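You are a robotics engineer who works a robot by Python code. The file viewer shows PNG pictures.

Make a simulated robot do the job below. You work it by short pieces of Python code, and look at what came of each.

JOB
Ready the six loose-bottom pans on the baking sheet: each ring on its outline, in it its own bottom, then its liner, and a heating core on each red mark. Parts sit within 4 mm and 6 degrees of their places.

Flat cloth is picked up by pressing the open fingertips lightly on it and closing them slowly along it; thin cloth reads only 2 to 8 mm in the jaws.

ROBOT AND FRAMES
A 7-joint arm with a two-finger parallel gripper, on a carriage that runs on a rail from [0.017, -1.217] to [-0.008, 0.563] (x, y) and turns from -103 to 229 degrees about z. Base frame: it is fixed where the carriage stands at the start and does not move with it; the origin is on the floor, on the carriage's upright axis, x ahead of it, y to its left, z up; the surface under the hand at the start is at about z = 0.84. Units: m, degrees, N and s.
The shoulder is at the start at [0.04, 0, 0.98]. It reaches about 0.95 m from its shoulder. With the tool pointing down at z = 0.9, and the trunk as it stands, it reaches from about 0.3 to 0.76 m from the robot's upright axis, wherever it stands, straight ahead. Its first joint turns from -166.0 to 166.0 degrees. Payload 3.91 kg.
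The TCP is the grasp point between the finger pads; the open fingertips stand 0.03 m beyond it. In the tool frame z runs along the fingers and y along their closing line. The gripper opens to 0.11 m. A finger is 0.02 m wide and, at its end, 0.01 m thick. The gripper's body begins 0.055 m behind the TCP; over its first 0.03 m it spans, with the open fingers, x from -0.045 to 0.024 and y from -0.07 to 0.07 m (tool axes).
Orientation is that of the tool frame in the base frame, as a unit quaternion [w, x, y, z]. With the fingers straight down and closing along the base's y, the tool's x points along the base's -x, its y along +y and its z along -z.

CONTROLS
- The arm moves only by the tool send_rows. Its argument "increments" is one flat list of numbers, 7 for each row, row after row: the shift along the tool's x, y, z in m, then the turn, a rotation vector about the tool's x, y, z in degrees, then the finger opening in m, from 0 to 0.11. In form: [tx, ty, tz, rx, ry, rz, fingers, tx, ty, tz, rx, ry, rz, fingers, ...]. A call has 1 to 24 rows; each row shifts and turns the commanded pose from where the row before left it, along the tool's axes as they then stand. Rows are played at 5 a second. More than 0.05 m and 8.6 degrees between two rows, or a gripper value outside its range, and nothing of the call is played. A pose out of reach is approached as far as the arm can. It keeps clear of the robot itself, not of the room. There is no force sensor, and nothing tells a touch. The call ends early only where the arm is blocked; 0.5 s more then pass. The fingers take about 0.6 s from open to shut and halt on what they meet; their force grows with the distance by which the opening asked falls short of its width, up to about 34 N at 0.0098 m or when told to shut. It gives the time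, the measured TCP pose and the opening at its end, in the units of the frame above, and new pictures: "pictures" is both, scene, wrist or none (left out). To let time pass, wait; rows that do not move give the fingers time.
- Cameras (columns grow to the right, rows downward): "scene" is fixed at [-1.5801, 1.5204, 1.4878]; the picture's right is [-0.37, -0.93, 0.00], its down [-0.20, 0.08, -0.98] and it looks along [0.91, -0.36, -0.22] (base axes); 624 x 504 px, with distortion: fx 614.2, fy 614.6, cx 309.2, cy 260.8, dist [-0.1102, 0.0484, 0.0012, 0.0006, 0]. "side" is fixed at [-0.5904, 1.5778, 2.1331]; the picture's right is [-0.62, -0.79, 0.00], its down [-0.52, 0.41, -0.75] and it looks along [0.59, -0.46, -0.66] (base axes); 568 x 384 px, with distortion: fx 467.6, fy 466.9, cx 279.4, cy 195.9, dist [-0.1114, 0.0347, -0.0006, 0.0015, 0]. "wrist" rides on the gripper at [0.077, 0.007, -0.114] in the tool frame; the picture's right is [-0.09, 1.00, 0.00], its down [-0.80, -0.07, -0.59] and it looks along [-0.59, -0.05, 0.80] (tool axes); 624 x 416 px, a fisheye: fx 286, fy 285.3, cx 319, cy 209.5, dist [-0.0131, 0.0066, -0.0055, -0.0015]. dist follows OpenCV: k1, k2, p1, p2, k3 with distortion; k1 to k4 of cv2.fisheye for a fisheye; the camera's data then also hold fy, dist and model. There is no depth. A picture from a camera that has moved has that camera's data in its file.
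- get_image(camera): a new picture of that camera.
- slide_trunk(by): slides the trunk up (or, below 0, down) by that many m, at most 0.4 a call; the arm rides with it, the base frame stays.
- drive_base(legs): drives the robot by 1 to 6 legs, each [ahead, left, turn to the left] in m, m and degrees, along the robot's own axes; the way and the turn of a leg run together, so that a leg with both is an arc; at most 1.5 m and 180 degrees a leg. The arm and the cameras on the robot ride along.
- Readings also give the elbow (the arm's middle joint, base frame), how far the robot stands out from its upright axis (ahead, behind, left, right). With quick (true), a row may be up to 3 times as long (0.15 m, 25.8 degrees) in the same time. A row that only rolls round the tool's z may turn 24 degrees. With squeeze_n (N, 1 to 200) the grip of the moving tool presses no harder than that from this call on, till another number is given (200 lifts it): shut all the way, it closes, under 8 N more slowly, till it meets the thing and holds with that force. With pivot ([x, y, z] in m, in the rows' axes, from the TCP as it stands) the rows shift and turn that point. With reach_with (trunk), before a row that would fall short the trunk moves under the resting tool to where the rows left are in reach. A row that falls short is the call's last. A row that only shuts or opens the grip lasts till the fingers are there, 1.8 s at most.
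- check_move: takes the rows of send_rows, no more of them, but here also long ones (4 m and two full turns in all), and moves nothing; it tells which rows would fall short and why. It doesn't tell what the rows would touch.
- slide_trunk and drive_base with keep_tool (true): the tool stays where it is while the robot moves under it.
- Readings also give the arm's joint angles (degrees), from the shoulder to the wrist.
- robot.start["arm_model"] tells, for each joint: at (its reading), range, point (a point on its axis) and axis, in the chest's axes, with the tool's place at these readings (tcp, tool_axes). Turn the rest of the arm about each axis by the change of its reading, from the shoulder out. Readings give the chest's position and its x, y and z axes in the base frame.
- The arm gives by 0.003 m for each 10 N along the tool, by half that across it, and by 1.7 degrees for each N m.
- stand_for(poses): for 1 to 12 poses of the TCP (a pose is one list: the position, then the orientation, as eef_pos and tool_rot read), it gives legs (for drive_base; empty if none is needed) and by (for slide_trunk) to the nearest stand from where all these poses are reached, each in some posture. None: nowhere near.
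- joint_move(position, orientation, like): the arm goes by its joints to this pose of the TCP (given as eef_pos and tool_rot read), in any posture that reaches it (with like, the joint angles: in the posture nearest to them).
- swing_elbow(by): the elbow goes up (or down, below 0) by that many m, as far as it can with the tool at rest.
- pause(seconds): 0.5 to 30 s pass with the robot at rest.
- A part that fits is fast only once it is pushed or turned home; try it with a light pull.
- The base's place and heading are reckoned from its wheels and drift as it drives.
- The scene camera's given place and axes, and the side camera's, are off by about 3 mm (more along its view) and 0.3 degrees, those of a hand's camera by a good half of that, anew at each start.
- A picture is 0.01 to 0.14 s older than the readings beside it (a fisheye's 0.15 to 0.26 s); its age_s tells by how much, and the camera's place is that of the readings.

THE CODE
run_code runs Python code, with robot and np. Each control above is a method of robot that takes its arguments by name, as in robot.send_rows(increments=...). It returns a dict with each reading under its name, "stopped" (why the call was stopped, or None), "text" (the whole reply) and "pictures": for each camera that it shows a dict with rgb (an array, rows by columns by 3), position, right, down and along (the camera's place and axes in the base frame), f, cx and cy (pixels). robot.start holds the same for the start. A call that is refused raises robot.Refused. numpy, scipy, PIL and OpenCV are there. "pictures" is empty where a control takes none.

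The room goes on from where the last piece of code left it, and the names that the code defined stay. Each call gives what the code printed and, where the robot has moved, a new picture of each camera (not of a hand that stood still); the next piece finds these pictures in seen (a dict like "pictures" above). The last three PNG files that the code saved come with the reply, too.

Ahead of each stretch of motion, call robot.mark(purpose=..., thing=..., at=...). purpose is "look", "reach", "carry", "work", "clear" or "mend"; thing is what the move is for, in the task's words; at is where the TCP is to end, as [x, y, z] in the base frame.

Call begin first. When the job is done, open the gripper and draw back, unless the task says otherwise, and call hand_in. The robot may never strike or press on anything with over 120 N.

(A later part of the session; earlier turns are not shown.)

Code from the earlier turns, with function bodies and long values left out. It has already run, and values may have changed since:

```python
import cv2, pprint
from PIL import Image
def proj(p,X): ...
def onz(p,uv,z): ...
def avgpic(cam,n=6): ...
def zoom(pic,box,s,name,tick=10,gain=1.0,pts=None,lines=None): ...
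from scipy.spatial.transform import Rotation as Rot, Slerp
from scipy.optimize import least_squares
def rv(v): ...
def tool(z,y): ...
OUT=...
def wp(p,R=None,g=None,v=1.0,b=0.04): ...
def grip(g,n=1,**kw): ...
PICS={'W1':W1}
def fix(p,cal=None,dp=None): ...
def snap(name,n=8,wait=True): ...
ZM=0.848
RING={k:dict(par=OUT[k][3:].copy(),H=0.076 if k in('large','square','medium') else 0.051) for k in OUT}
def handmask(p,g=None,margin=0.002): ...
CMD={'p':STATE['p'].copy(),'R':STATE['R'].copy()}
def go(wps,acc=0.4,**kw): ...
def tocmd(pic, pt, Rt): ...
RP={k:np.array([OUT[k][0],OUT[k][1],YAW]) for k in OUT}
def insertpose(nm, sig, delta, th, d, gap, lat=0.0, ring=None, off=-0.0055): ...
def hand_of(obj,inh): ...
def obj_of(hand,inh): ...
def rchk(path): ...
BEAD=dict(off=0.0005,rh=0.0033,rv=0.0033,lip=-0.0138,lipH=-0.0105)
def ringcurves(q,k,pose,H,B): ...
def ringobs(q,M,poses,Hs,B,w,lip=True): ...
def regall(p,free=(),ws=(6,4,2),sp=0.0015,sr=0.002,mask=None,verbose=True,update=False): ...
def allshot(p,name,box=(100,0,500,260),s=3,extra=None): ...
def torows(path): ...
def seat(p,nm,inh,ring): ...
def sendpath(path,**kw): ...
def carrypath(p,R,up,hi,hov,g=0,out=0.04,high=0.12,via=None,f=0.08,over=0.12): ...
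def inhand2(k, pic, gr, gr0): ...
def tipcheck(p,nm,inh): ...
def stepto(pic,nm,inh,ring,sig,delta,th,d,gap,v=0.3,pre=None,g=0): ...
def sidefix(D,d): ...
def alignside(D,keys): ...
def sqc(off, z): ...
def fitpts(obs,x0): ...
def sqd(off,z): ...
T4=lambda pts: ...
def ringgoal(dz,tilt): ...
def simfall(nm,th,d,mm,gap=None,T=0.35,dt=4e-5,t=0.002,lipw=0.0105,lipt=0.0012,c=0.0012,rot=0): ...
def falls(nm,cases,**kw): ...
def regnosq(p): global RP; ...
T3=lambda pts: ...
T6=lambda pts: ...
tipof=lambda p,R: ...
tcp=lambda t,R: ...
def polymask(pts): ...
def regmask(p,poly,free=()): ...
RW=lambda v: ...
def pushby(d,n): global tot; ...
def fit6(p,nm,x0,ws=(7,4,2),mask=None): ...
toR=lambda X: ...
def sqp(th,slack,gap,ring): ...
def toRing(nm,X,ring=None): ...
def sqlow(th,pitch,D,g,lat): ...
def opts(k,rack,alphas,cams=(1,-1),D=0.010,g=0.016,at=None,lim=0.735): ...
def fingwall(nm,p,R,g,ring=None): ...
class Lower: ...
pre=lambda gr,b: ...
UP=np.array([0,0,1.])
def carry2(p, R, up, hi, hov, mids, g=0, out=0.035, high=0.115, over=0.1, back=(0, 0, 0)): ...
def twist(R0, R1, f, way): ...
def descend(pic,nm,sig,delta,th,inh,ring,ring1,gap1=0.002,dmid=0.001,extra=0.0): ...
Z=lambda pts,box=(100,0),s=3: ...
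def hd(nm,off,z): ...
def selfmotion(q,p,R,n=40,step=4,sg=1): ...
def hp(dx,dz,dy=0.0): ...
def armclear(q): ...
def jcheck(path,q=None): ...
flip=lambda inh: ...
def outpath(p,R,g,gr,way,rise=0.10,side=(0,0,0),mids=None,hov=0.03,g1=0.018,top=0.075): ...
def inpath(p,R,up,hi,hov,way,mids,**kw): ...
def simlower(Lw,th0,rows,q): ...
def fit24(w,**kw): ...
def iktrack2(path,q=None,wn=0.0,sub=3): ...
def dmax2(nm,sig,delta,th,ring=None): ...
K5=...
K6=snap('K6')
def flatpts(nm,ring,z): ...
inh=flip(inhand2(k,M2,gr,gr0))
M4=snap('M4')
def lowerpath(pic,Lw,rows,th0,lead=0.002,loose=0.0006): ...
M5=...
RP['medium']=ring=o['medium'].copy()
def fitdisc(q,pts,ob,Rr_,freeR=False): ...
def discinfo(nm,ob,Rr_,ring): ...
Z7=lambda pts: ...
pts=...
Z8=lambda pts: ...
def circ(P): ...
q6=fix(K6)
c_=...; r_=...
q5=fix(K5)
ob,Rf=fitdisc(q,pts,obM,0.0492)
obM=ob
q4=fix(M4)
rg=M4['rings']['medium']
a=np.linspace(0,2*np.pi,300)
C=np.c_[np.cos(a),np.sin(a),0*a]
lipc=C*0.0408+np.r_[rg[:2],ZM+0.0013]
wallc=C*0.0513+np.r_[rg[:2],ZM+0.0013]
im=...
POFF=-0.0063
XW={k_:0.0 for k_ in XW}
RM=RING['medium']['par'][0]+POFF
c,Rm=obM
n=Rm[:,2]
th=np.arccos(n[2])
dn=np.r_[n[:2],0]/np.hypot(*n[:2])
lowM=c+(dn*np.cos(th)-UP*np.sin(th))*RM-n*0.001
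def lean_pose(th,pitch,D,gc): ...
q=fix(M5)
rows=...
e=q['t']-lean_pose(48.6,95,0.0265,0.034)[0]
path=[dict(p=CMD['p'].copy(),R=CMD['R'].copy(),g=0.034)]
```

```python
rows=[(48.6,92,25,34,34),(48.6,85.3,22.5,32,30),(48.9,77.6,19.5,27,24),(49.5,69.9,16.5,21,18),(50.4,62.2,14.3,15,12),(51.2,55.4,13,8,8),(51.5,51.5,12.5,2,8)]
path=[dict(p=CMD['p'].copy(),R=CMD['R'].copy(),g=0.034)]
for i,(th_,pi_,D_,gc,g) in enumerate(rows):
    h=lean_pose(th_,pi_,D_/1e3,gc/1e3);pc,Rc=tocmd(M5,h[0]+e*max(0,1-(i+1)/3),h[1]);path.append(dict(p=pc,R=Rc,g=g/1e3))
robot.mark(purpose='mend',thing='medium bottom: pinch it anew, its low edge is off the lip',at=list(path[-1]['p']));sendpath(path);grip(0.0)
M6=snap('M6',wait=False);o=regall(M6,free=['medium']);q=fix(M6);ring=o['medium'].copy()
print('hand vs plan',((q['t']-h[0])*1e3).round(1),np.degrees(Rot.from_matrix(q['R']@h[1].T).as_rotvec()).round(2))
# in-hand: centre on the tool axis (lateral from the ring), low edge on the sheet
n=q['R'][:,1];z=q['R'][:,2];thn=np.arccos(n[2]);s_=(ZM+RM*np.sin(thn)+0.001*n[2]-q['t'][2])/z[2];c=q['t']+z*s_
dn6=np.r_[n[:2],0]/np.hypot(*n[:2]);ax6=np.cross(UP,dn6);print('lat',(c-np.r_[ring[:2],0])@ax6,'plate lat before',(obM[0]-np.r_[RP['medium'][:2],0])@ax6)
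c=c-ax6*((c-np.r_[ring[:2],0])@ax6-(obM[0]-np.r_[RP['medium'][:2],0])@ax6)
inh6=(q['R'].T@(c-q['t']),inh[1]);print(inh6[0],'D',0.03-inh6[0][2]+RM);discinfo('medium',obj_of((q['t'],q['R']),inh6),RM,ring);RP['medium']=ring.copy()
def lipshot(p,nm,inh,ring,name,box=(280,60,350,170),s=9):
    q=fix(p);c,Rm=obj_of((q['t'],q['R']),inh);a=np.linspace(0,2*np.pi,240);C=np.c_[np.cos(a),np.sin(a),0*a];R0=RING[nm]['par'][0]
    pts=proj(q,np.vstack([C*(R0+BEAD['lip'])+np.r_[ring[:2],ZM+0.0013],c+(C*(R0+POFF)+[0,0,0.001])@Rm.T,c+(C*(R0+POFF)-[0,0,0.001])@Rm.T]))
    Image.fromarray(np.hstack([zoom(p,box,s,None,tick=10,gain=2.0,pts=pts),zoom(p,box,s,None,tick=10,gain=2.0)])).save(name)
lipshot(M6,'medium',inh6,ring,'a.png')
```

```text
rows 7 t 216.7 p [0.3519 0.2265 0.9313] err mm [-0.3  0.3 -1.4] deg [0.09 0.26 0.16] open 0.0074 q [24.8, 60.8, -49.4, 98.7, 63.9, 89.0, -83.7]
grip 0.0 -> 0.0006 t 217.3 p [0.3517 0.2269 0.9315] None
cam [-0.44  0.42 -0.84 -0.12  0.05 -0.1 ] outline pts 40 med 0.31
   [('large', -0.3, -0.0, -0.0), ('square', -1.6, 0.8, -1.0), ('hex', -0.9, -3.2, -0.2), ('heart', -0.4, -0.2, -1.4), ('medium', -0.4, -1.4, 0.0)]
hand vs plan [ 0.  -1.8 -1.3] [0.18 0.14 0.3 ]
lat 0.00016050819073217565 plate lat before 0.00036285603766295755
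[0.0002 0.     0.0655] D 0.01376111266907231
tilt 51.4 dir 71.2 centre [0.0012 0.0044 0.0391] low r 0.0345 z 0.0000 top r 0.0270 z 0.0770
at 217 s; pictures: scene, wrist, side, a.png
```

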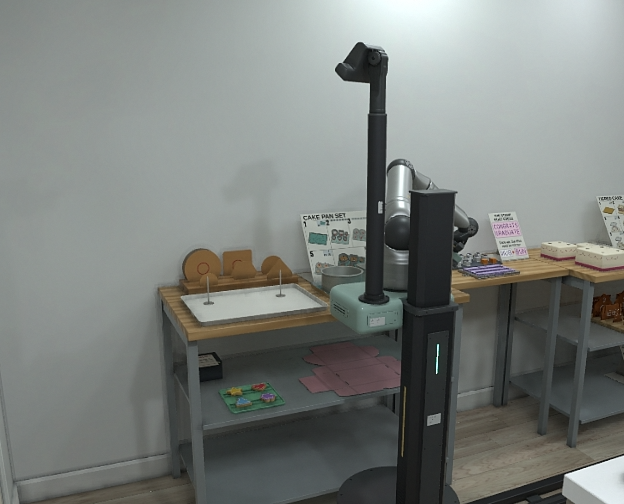

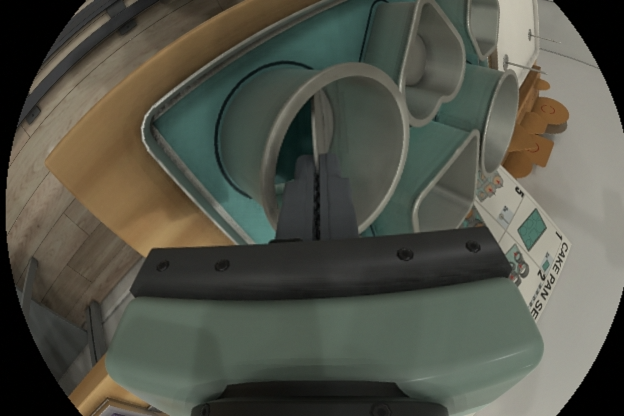

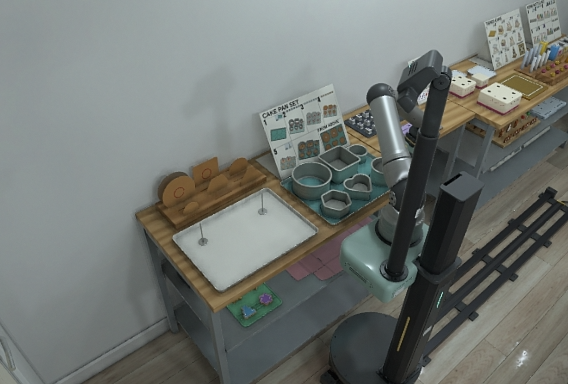

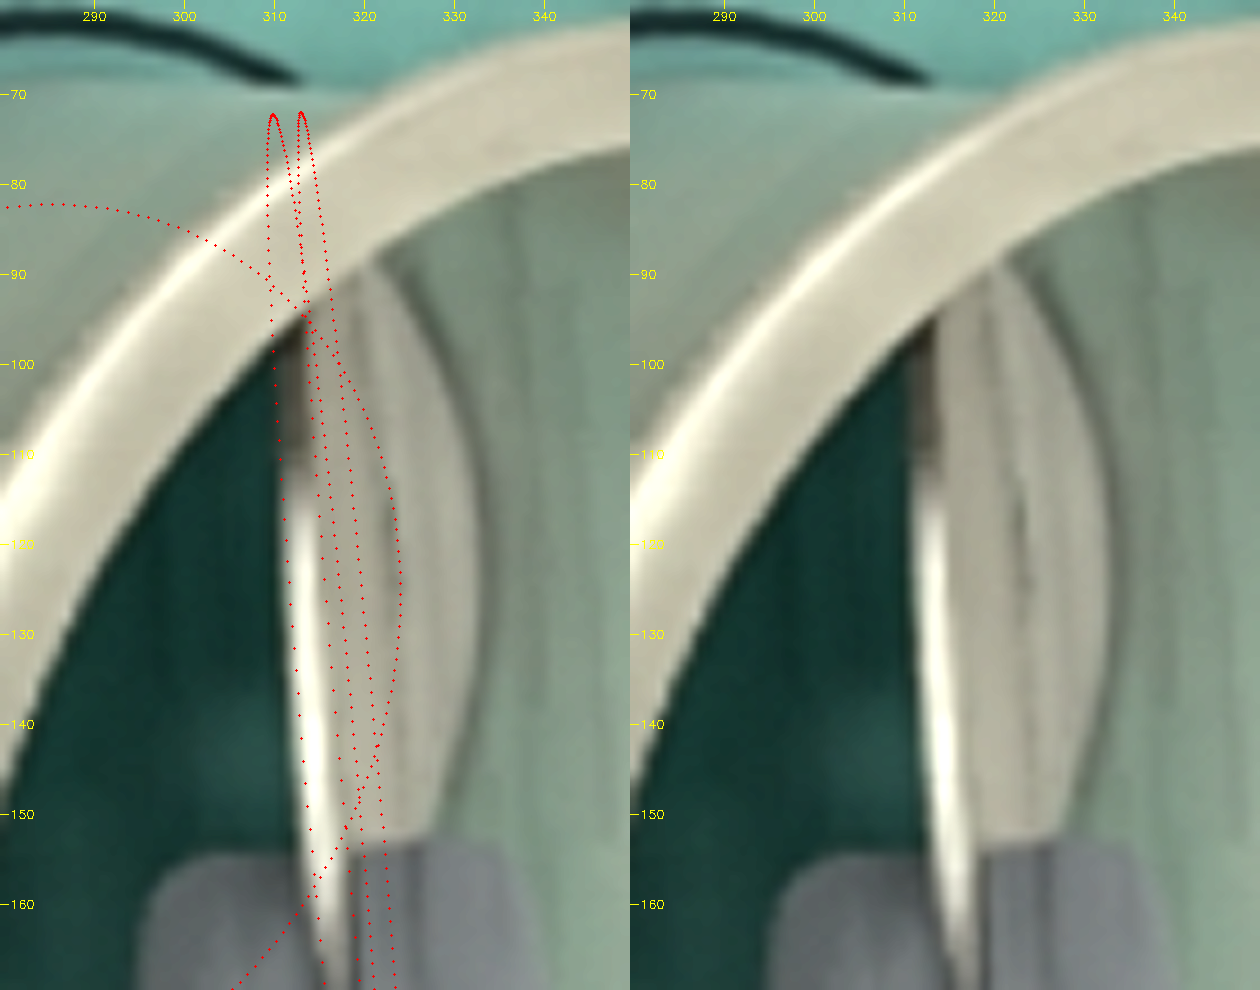

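```python
inh6=(np.array([0.0002,0,0.0675]),inh[1]);inh=inh6;T=lambda ob:tocmd(M6,*hand_of(ob,inh))
dirM=np.degrees(np.arctan2(dn6[1],dn6[0]));sigM=dirM-8-np.degrees(ring[2]);r1=ring+np.r_[dn6[:2]*0.002,0]
L0=Lower('medium',sigM,8,inh,ring,z0=0.0);L1=Lower('medium',sigM,8,inh,r1,z0=0.0)
print(L0.D0,[ (th_,fingwall('medium',*hand_of(L0.ob(th_),inh),0.0045)) for th_ in(45.5,46,46.5,47)])
w=[wp(CMD['p']+UP*0.006,CMD['R'],0.0,v=0.15,b=0.002),wp(*T(L0.ob(46.5,0.004,-0.001)),0.0,v=0.3,b=0.001),wp(*T(L1.ob(46.5,0.003)),0.0,v=0.06,b=0.0005),wp(*T(L1.ob(46.5,-0.0008,0.0003)),0.0,v=0.08)]
go(w)
M7=snap('M7');o=regall(M7,free=['medium']);q=fix(M7);ring=o['medium'].copy();RP['medium']=ring.copy()
discinfo('medium',obj_of((q['t'],q['R']),inh),RM,ring);print(fingwall('medium',q['t'],q['R'],0.002,ring));lipshot(M7,'medium',inh,ring,'a.png')
```

```text
0.011771865643430184 [(45.5, -0.1), (46, 0.3), (46.5, 0.8), (47, 1.5)]
rows 5 t 218.6 p [0.3534 0.2283 0.9282] err mm [0.6 0.3 0.3] deg [0.18 0.13 0.16] open 0.0006 q [27.8, 61.9, -46.9, 96.7, 64.1, 92.5, -83.7]
cam [ 0.52 -0.54 -1.42 -0.09  0.02  0.02] outline pts 40 med 0.35
   [('large', -0.1, -0.0, -0.0), ('square', -1.5, 0.7, -1.0), ('hex', -0.7, -3.2, -0.2), ('heart', -0.3, -0.1, -1.4), ('medium', -1.1, -1.9, 0.0)]
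tilt 46.5 dir 71.0 centre [0.005  0.0105 0.0383] low r 0.0448 z 0.0018 top r 0.0230 z 0.0734
3.7
at 219 s; pictures: scene, wrist, side, a.png
```

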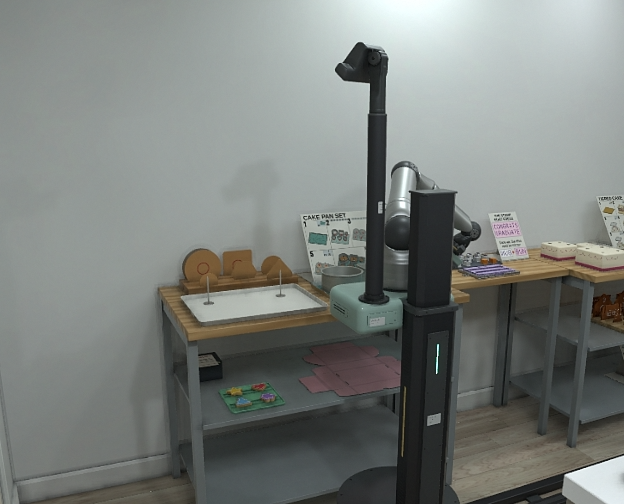

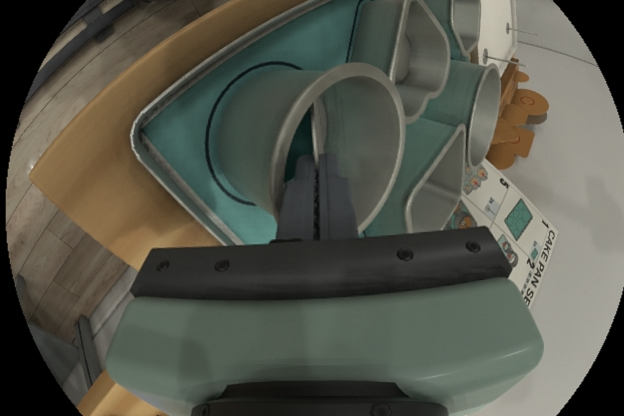

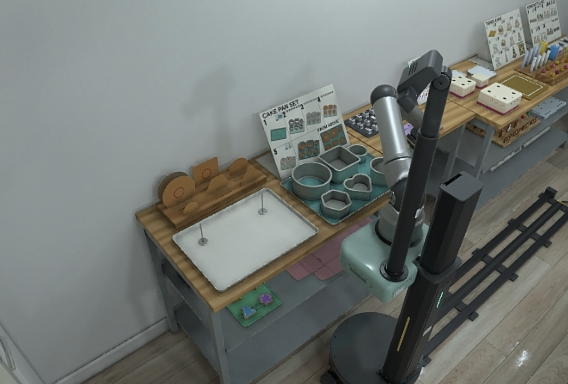

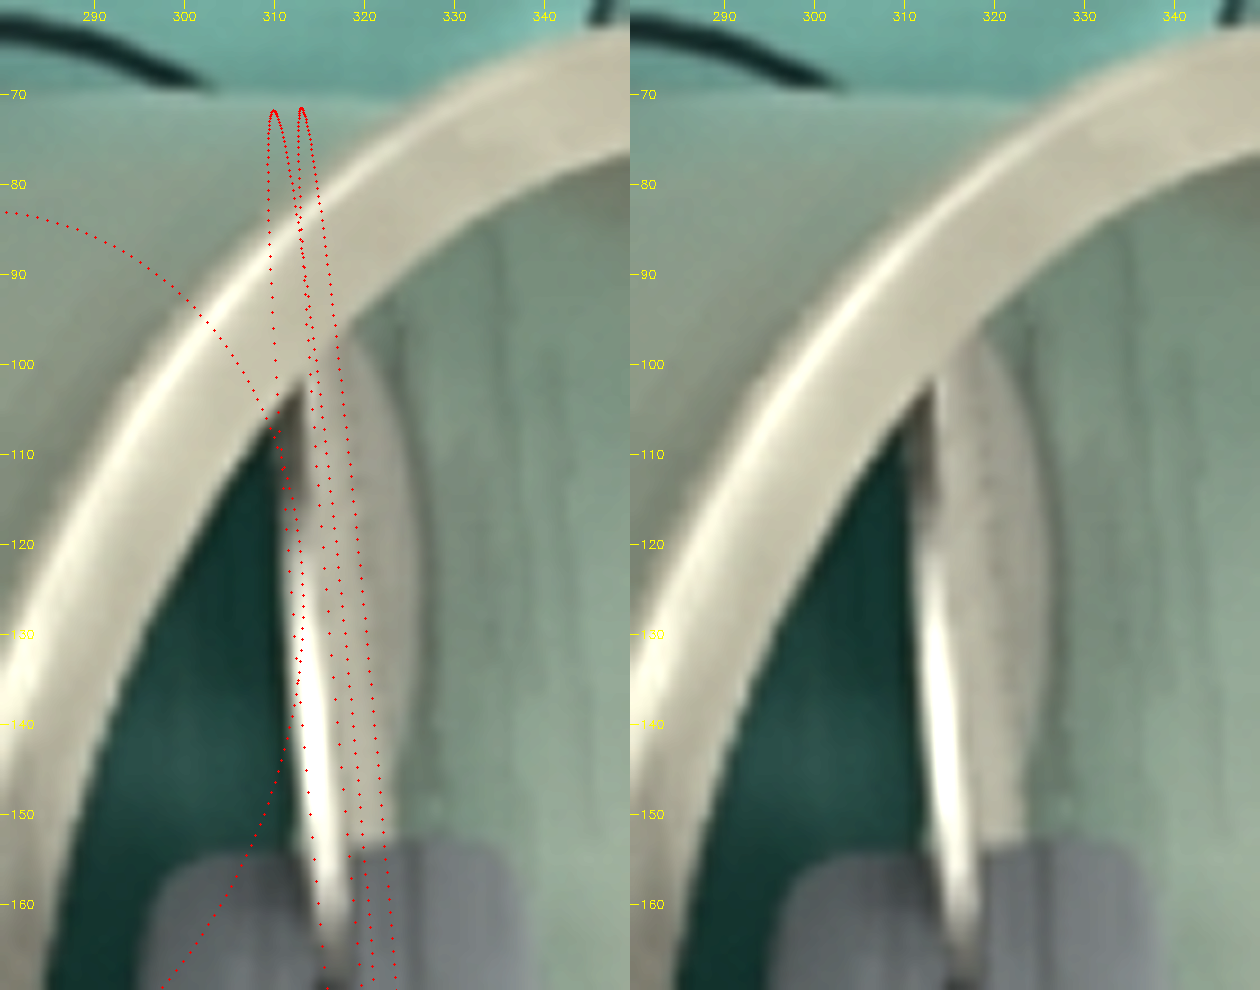

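```python
best_=None
for s_ in(0.003,0.006,0.009):
    RP['medium']=ring+np.r_[dn6[:2]*s_,0];o=regall(M7,free=['medium'],ws=(4,3,2));x=fit6(M7,'medium',np.r_[o['medium'][:2],ZM,0,0,ring[2]],ws=(4,3,2))
zoom(M7,(190,40,430,245),5,'a.png',tick=10,gain=1.5,pts=M7['fit6']);
```

```text
cam [ 0.55 -0.52 -1.53 -0.08  0.01  0.02] outline pts 45 med 0.32
   [('large', -0.1, -0.1, -0.0), ('square', -1.6, 0.6, -1.0), ('hex', -0.7, -3.2, -0.2), ('heart', -0.3, -0.3, -1.4), ('medium', 2.3, 2.3, -0.0)]
ring [0.3638 0.2624 0.8429] [-0.18  0.73  0.92] n 91 med 0.58 corner z [np.float64(3.0), np.float64(2.6), np.float64(1.5), np.float64(1.1)]
cam [ 0.55 -0.52 -1.53 -0.08  0.01  0.02] outline pts 45 med 0.32
   [('large', -0.1, -0.1, -0.0), ('square', -1.6, 0.7, -1.0), ('hex', -0.7, -3.2, -0.2), ('heart', -0.3, -0.3, -1.4), ('medium', 2.3, 2.3, -0.0)]
ring [0.3638 0.2624 0.8429] [-0.18  0.73  0.92] n 91 med 0.58 corner z [np.float64(3.0), np.float64(2.6), np.float64(1.5), np.float64(1.1)]
cam [ 0.55 -0.52 -1.52 -0.08  0.01  0.02] outline pts 45 med 0.32
   [('large', -0.1, -0.1, -0.0), ('square', -1.6, 0.7, -1.0), ('hex', -0.7, -3.2, -0.2), ('heart', -0.3, -0.2, -1.4), ('medium', 2.3, 2.3, -0.0)]
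ring [0.3638 0.2624 0.8429] [-0.18  0.73  0.92] n 91 med 0.58 corner z [np.float64(3.0), np.float64(2.6), np.float64(1.5), np.float64(1.1)]
at 219 s; pictures: a.png
```

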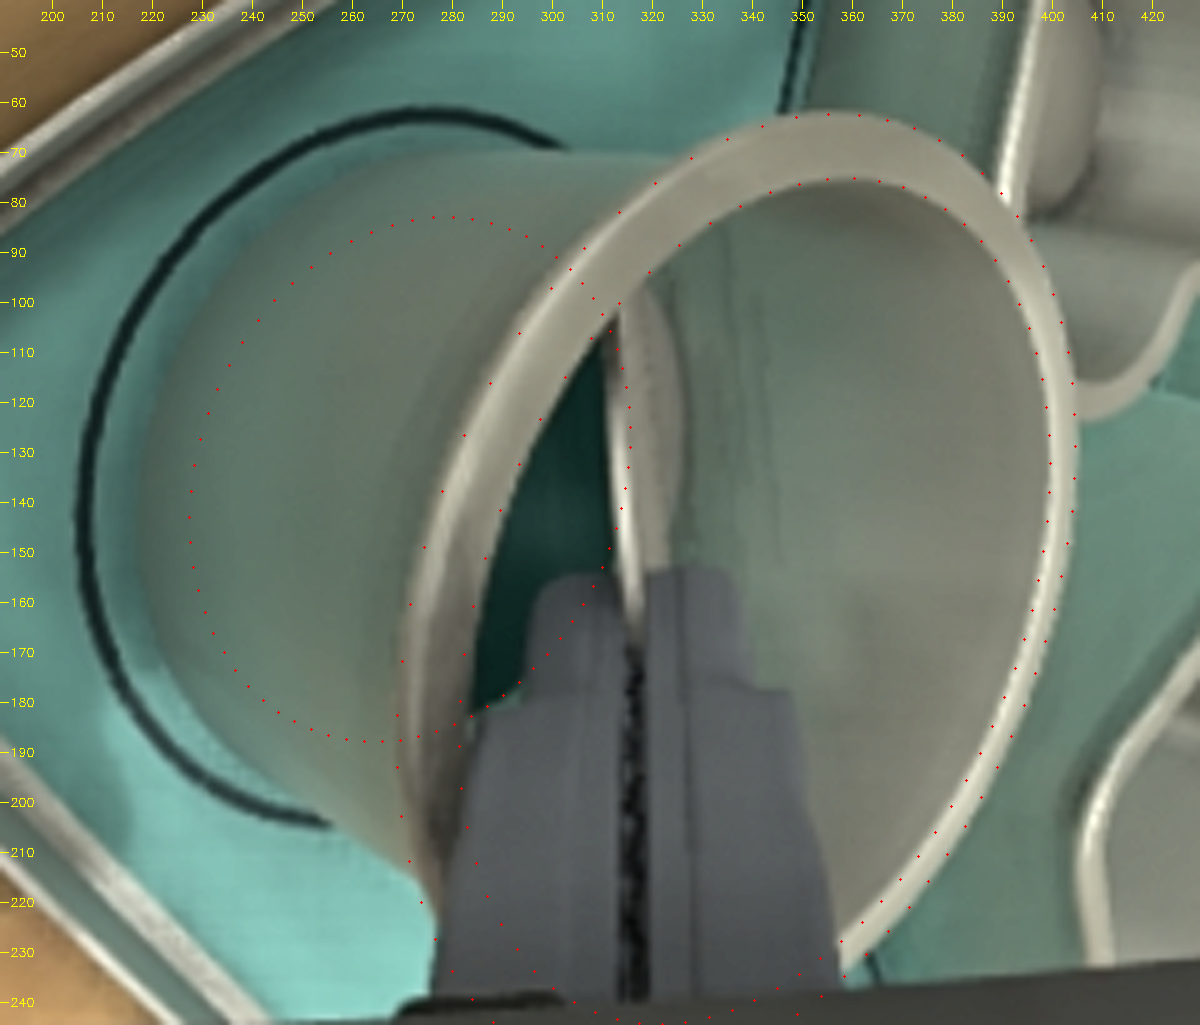

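```python
ims=[zoom(PICS[n],(302,145,334,225),7,None,tick=10,gain=2.2) for n in('K2','K3','K4','M2','M3','M4','M6','M7')]
for im,n in zip(ims,('K2','K3','K4','M2','M3','M4','M6','M7')): cv2.putText(im,n,(90,545),0,0.8,(255,0,0),2)
Image.fromarray(np.hstack(ims)).save('a.png')
q=fix(M7)
for x_ in(0.01,0.005,0): print(x_,[(z_,proj(q,q['t']+q['R']@[x_,0,0.03-z_/1e3]).round(1).tolist()) for z_ in(0,8,12,16,20,29)])
```

```text
0.01 [(0, [317.1, 153.7]), (8, [317.1, 160.1]), (12, [317.1, 163.6]), (16, [317.1, 167.2]), (20, [317.1, 171.0]), (29, [317.1, 180.3])]
0.005 [(0, [317.9, 161.7]), (8, [318.0, 168.4]), (12, [318.0, 172.0]), (16, [318.0, 175.8]), (20, [318.1, 179.7]), (29, [318.1, 189.3])]
0 [(0, [318.7, 169.5]), (8, [318.8, 176.4]), (12, [318.9, 180.2]), (16, [318.9, 184.1]), (20, [319.0, 188.1]), (29, [319.1, 198.0])]
at 219 s; pictures: a.png
```

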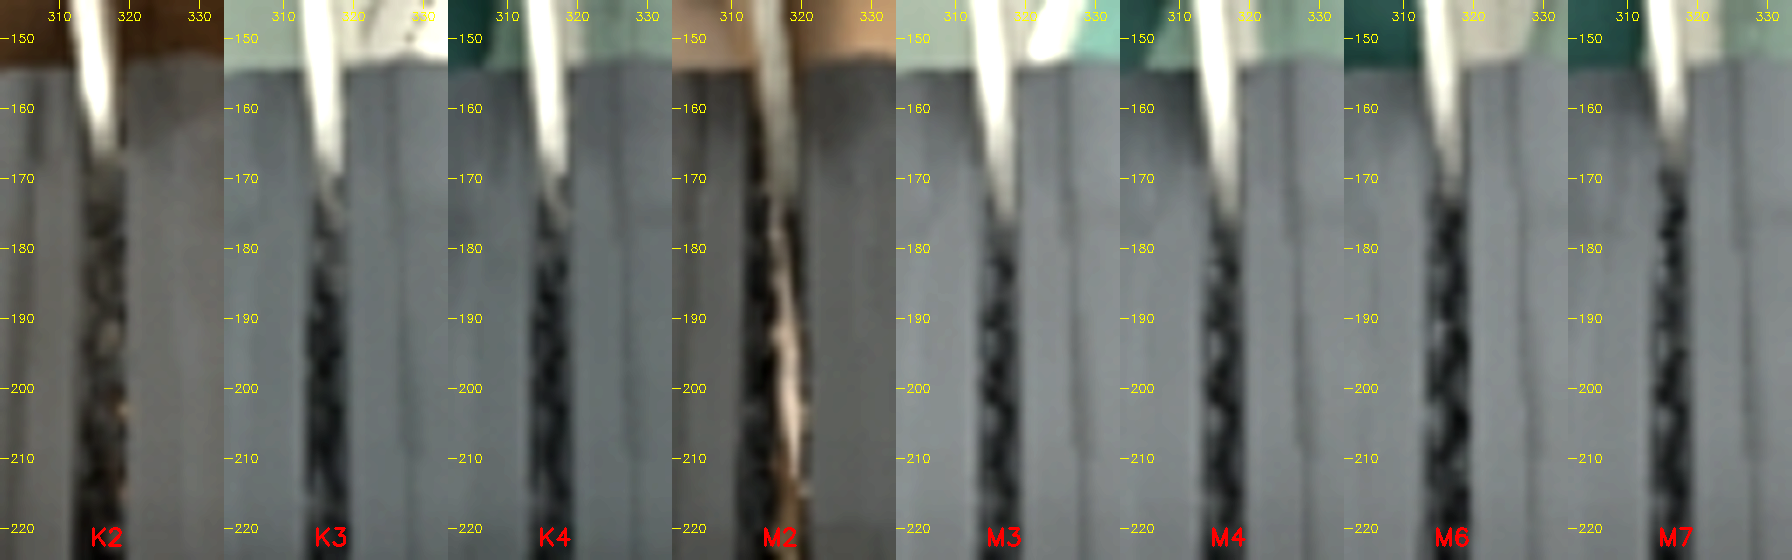

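```python
Z5=lambda pts:Z(pts,(190,40),5);Hm=RING['medium']['H']
outer=Z5([(830,112),(700,157),(600,228),(500,355),(430,530),(397,700),(940,145),(1030,235),(1078,420),(1060,620),(1000,780),(900,910)])
inner=Z5([(850,177),(740,207),(650,275),(560,400),(495,560),(474,690),(950,215),(1020,300),(1049,430),(1035,610),(980,760),(890,880)])
base=Z5([(137,530),(150,420),(185,330),(250,240),(330,178),(150,630),(190,710),(250,770)])
junc=Z5([(650,290),(675,350),(685,430),(680,500)])
lipi=Z5([(500,698),(520,683)])
def fit_r(obs,x0):
    def res(x):
        Rm=rv(np.r_[x[3:5],0]);r=[]
        for i,(off,z,pts) in enumerate(obs):
            a=np.linspace(0,2*np.pi,2500);rr=RING['medium']['par'][0]+off+(x[5] if i==2 else 0);uv=proj(q,np.c_[np.cos(a)*rr,np.sin(a)*rr,0*a+z]@Rm.T+x[:3]);r.append(np.linalg.norm(uv[None]-np.array(pts)[:,None],axis=2).min(1))
        return np.r_[np.concatenate(r),x[5]/0.0005]
    s=least_squares(res,x0,x_scale=[0.002]*3+[0.02]*2+[0.001],loss='soft_l1');print((s.x[:2]-OUT['medium'][:2]).round(4),round(s.x[2]-ZM,4),np.degrees(s.x[3:5]).round(2),s.x[5].round(4),s.fun.round(1));return s.x
x=fit_r([(0.0027,Hm,outer),(-0.0043,Hm,inner),(-0.003,0.0005,base),(-0.0043,0.0013,junc),(BEAD['lip'],0.0007,lipi)],np.r_[o['medium'][:2],ZM,0,0,0])
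rg=np.r_[x[:2],ring[2]];discinfo('medium',obj_of((q['t'],q['R']),inh),RM,rg);print(fingwall('medium',q['t'],q['R'],0.0012,rg))
S7=avgpic('side',8);u=proj(S7,[0.364,0.263,0.88]).astype(int);zoom(S7,(u[0]-30,u[1]-35,u[0]+30,u[1]+25),12,'a.png',tick=10,gain=1.4);
```

```text
[0.0027 0.0025] 0.0001 [ 0.07 -0.17] -0.0006 [ 0.7  0.4  0.8  1.6  1.1  2.3  0.4  0.4  0.3  1.2  1.4  0.8  0.3  0.3  0.5  1.2  1.   0.9  0.4  0.3  0.3  0.2  0.4  1.2  0.7  0.7  0.5  0.3  0.1  0.1  0.1
  0.5  1.8  0.9  0.4  0.1  0.9  1.  -1.1]
tilt 46.5 dir 71.0 centre [0.0012 0.0063 0.0382] low r 0.0395 z 0.0017 top r 0.0284 z 0.0733
0.4
at 219 s; pictures: a.png
```

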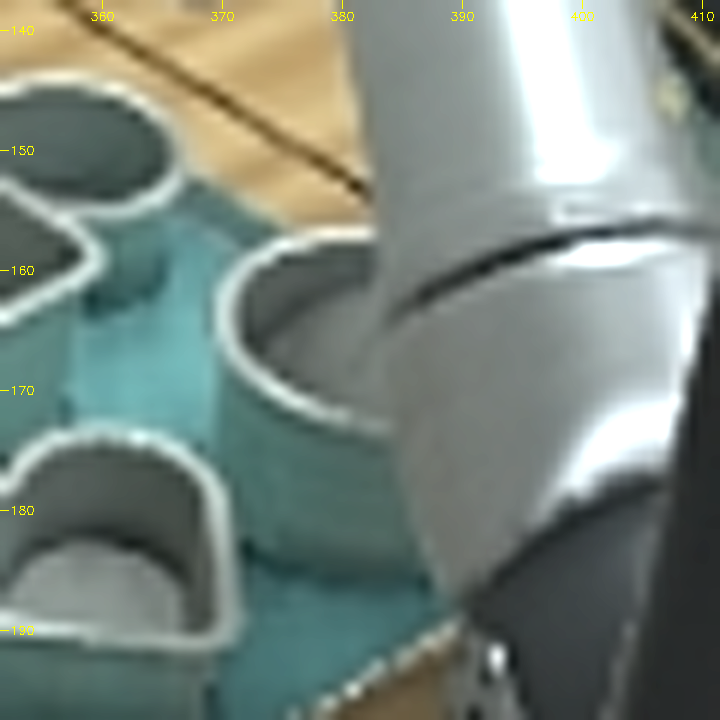

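```python
RP['medium']=rg.copy();ring=rg.copy();c,Rm=obj_of((q['t'],q['R']),inh);n=Rm[:,2];dn=np.r_[n[:2],0]/np.hypot(*n[:2]);axM=np.cross(UP,dn)
lowM=np.r_[ring[:2],ZM]+dn*0.0385
rows=[(47.4,50.5,12,5,9),(47.3,56.5,12,10,14),(46.8,63.5,11.5,16,20),(46,70.8,11,22,26),(44.8,78.2,10.3,26,26),(43.3,85.6,9.5,26,26),(41.5,92.5,8.3,26,26),(39.5,97.5,6.5,26,26),(37.8,99.5,4.5,26,26)]
path=[dict(p=CMD['p'].copy(),R=CMD['R'].copy(),g=0.005)];print(((lean_pose(47.4,46.5,0.012,0.002)[0]-q['t'])*1e3).round(1))
for th_,pi_,D_,gc,g in rows:
    h=lean_pose(th_,pi_,D_/1e3,gc/1e3);gm=np.radians(pi_-th_);print(th_,pi_,'need %.1f'%(D_*np.tan(gm)+2/np.cos(gm)),g,'wall',fingwall('medium',*h,g/1e3),'late',fingwall('medium',*h,gc/1e3))
    pc,Rc=tocmd(M7,*h);path.append(dict(p=pc,R=Rc,g=g/1e3))
for b,dz in((1.5,0.5),(2.5,3),(2.5,6)): path.append(dict(p=pc-dn*b/1e3+UP*dz/1e3,R=Rc,g=0.026));print(fingwall('medium',h[0]-dn*b/1e3+UP*dz/1e3,h[1],0.026))
jcheck(path);print(rchk(path))
```

```text
[ 0.9 -0.  -0.9]
47.4 50.5 need 2.7 9 wall -0.5 late 0.8
47.3 56.5 need 4.0 14 wall 1.8 late 3.0
46.8 63.5 need 5.5 20 wall 4.4 late 5.4
46 70.8 need 7.3 26 wall 5.4 late 7.4
44.8 78.2 need 9.2 26 wall 7.0 late 7.0
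43.3 85.6 need 11.3 26 wall 6.2 late 6.2
41.5 92.5 need 13.4 26 wall 4.5 late 4.5
39.5 97.5 need 14.2 26 wall 1.9 late 1.9
37.8 99.5 need 12.6 26 wall 0.3 late 0.3
-1.2
-2.1
-2.1
   q end [ -9.  60. -66. 118.  68.  47. -76.] margins [139.  57.  81.  29.  96.  26.  88.] max step 7.0 err 0.0001 arm (148, 'ring medium') elbow end [0.37 0.58 1.32]
every row is in reach
at 219 s; pictures: scene, wrist, side
```

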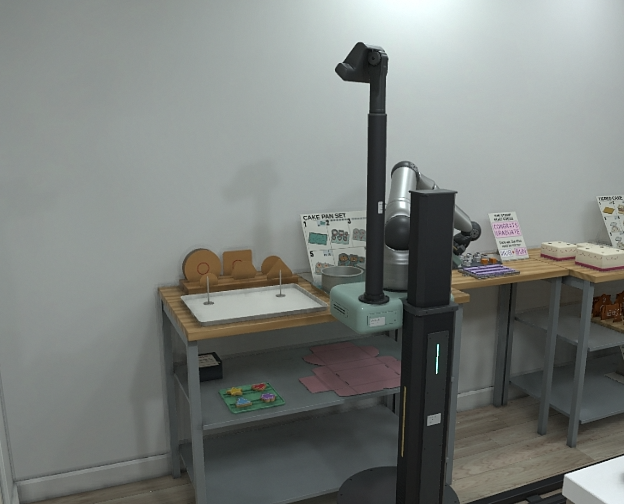

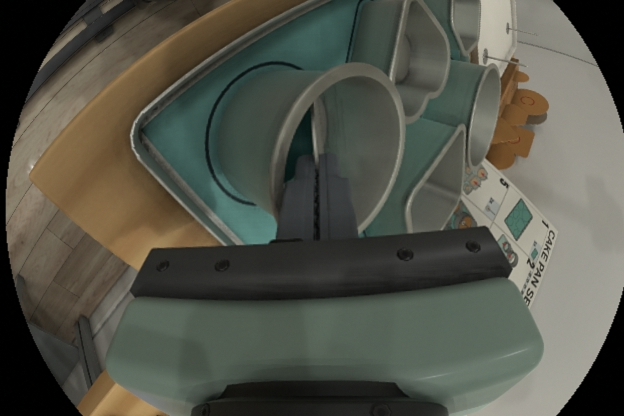

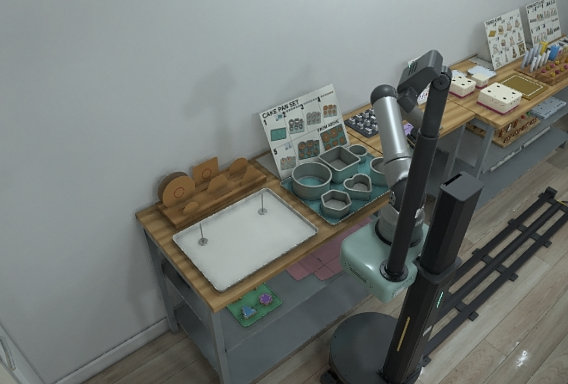

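```python
robot.mark(purpose='carry',thing='medium bottom: let its top edge down in the ring',at=list(path[-1]['p']))
grip(0.005);sendpath(path)
def regring(p,nm,guess):
    # flat-ring fit from several starts, the best by edge count and residual
    res=[]
    for d in ((0,0),(0.004,0),(-0.004,0),(0,0.004),(0,-0.004)):
        RP[nm]=np.array(guess)+np.r_[d,0];o=regall(p,free=[nm],ws=(4,3,2),verbose=False);q=fix(p);obs,oo=ringobs(q,handmask(p),o,{k_:RING[k_]['H'] for k_ in OUT},BEAD,2)
        C=ringcurves(q,nm,o[nm],RING[nm]['H'],BEAD);sc=sum((abs(((proj(q,C[j])-e)*nn).sum(1)[ok])<0.8).sum() for k_,j,e,nn,ok in obs if k_==nm);res.append((sc,o[nm].copy()))
    res.sort(key=lambda a:-a[0]);print([(s_,((r_[:2]-OUT[nm][:2])*1e3).round(1).tolist()) for s_,r_ in res]);RP[nm]=res[0][1];o=regall(p,free=[nm],ws=(3,2));RP[nm]=o[nm].copy();return o
M8=snap('M8');o=regring(M8,'medium',ring-np.r_[dn[:2]*0.002,0]);q=fix(M8);print(fingwall('medium',q['t'],q['R'],M8['open']))
allshot(M8,'a.png',box=(200,40,480,245),s=4,extra=flatpts('medium',o['medium'],0.0033));zoom(M8,(250,80,430,245),7,'b.png',tick=10,gain=2.2);
```

```text
grip 0.005 -> 0.0055 t 219.7 p [0.3525 0.2277 0.9281] None
rows 12 t 222.4 p [0.3591 0.2419 0.9295] err mm [ 0.4 -0.3 -0.7] deg [-0.05 -0.25 -0.23] open 0.0257 q [-8.8, 59.9, -66.2, 118.2, 68.1, 47.8, -75.7]
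[(np.int64(81), [0.2, -3.8]), (np.int64(80), [0.2, -3.8]), (np.int64(80), [0.2, -3.8]), (np.int64(4), [3.1, 6.7]), (np.int64(3), [7.6, 2.2])]
cam [ 0.82  1.15 -0.38 -0.14  0.1  -0.1 ] outline pts 59 med 0.28
   [('square', -0.9, 1.0, -1.0), ('heart', 0.2, -0.3, -1.5), ('medium', 0.2, -3.8, 0.0)]
6.9
at 223 s; pictures: scene, wrist, side, a.png, b.png
```

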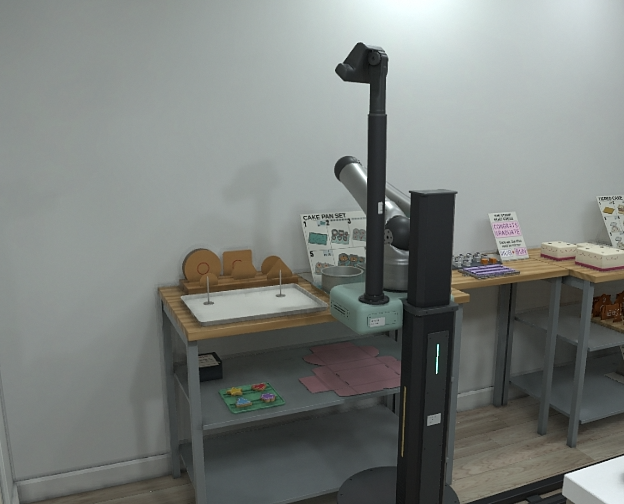

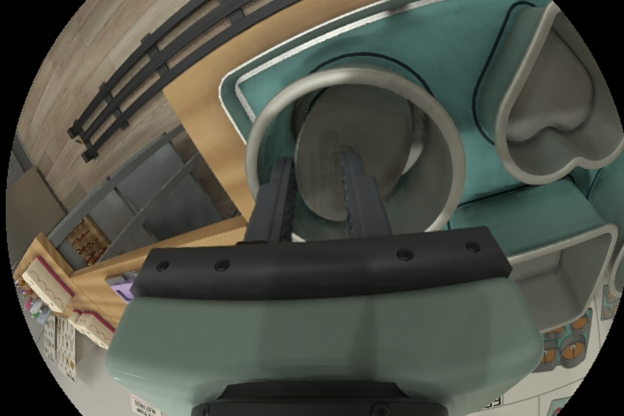

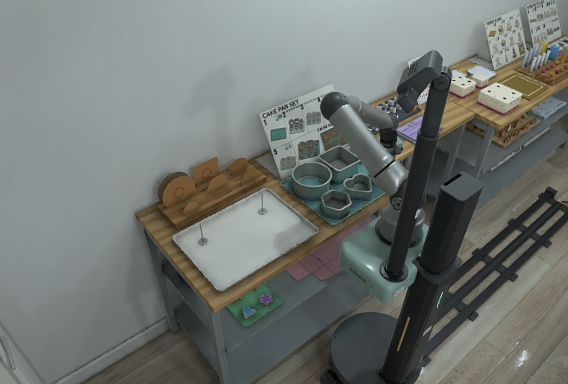

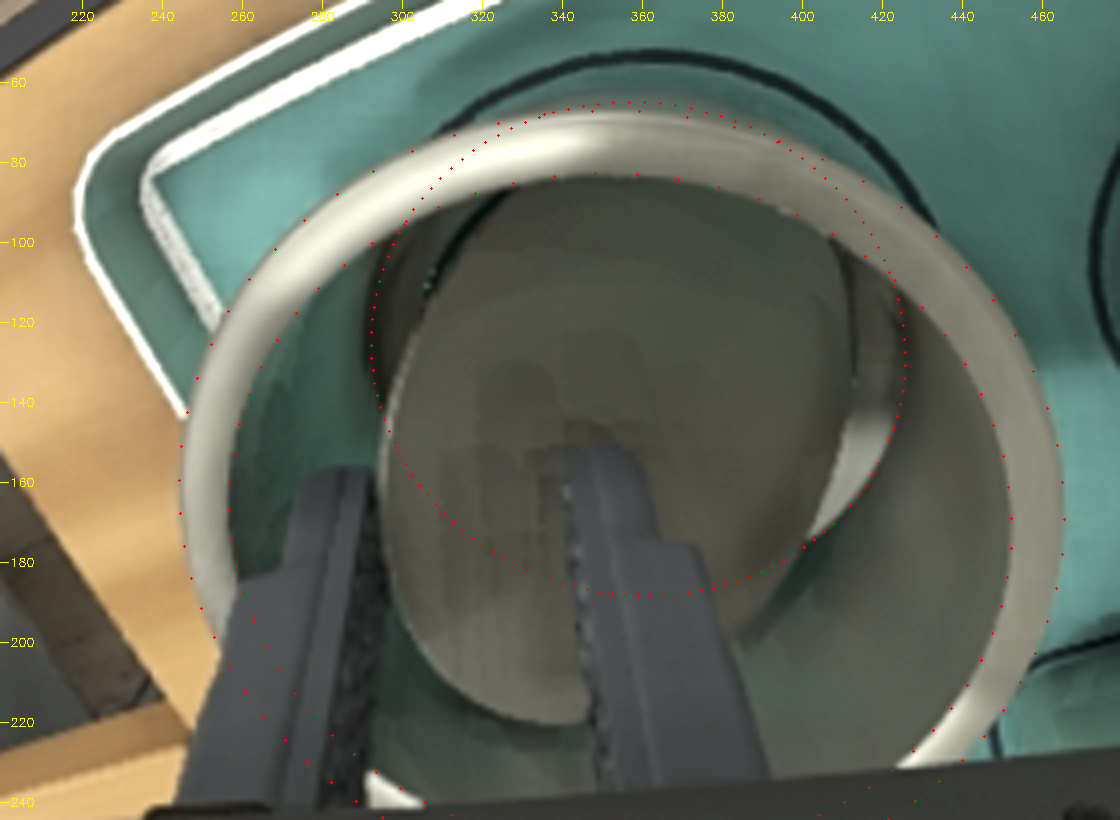

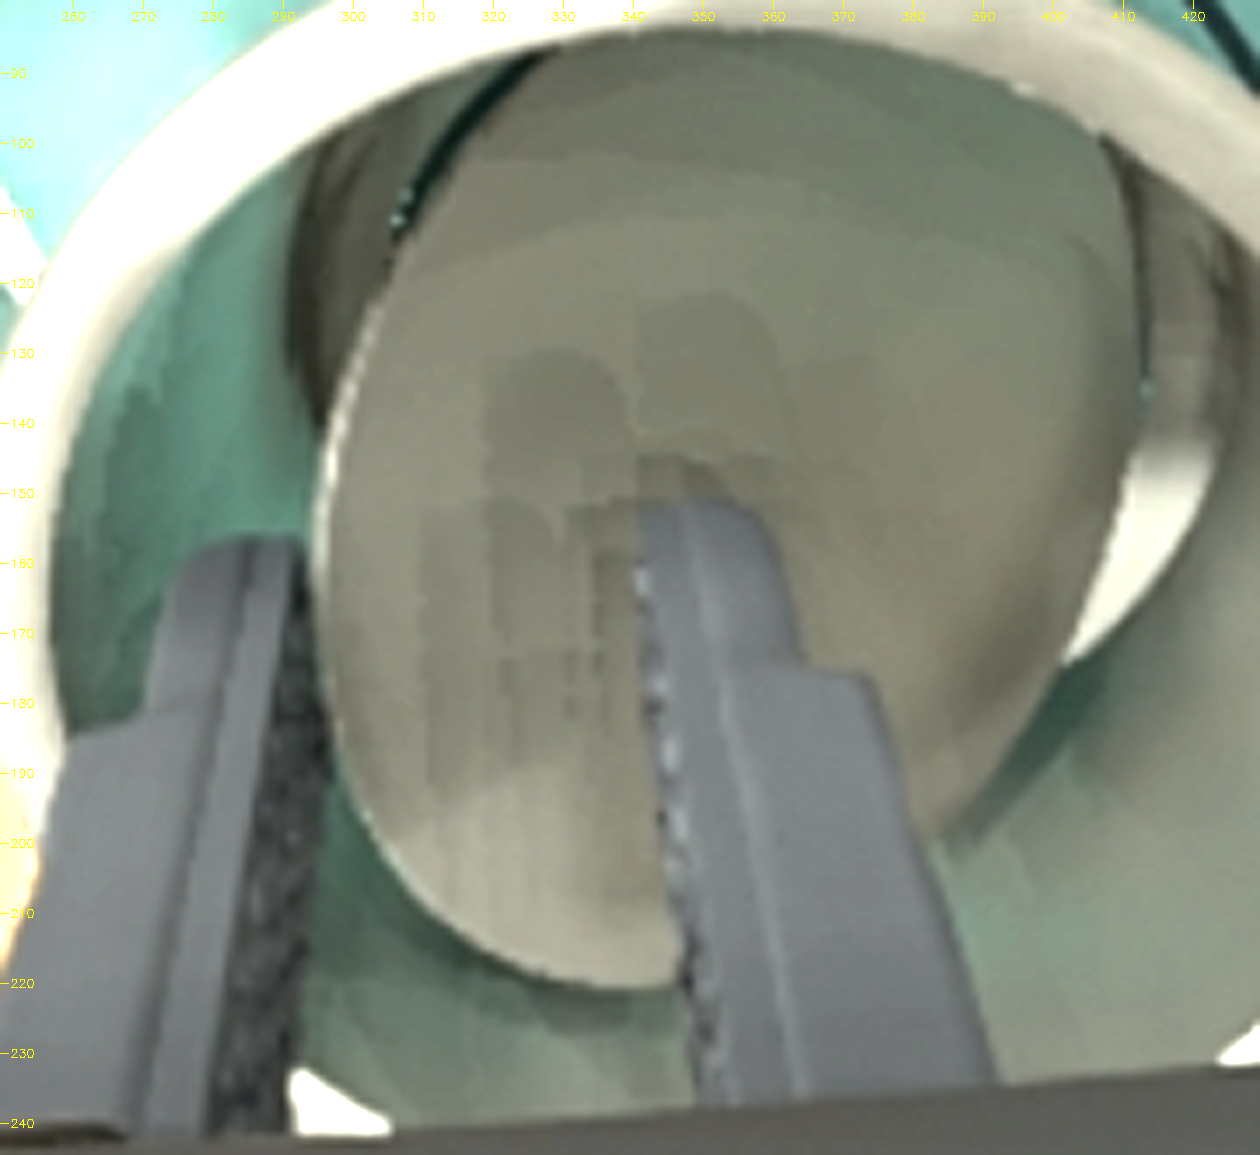

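```python
ring=RP['medium'].copy()
ob,Rf=fitdisc(q,Z7([(560,52),(470,140),(400,262),(350,400),(330,530),(335,680),(365,810),(440,915),(560,978),(650,987),(1105,160),(1135,280),(1138,400),(1110,540),(1060,670),(1000,760)]),obM,RM);discinfo('medium',ob,RM,ring)
print('tip',toRing('medium',q['t']+q['R']@[0,-0.0129,0.03]).round(4))
p,R=CMD['p'].copy(),CMD['R'].copy()
path=[dict(p=p-dn*b/1e3+UP*dz/1e3,R=R,g=0.026) for b,dz in((0,0),(1.5,-1),(3.8,-2),(5.5,-2),(6,0),(5.5,4))]
sendpath(path)
M9=snap('M9');o=regring(M9,'medium',ring);q=fix(M9);print(fingwall('medium',q['t'],q['R'],M9['open']))
allshot(M9,'a.png',box=(200,40,480,245),s=4,extra=flatpts('medium',o['medium'],0.0033));zoom(M9,(260,70,440,235),7,'b.png',tick=10,gain=2.2);
```

```text
res [ 0.2  0.7  0.2  0.2  0.5  0.5  0.7  0.5  0.2  0.2  0.4  0.   0.3  0.1  0.4  0.3 -0. ]
tilt 45.0 dir 73.4 centre [0.001  0.0037 0.035 ] low r 0.0380 z -0.0005 top r 0.0318 z 0.0691
tip [-0.0105 -0.0315  0.0612]
rows 5 t 224.4 p [0.3572 0.2365 0.9336] err mm [ 0.2 -0.5 -0.4] deg [-0.04 -0.19 -0.17] open 0.0256 q [-8.2, 59.4, -66.5, 118.0, 67.4, 48.0, -76.0]
[(np.int64(73), [0.2, -4.8]), (np.int64(73), [0.2, -4.8]), (np.int64(73), [0.2, -4.8]), (np.int64(73), [0.2, -4.8]), (np.int64(42), [0.4, -4.2])]
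cam [ 1.09  1.05 -1.61 -0.12  0.06 -0.03] outline pts 63 med 0.28
   [('square', -1.0, 0.9, -1.1), ('heart', 0.2, -0.3, -1.5), ('medium', 0.2, -4.8, 0.0)]
2.9
at 225 s; pictures: scene, wrist, side, a.png, b.png
```

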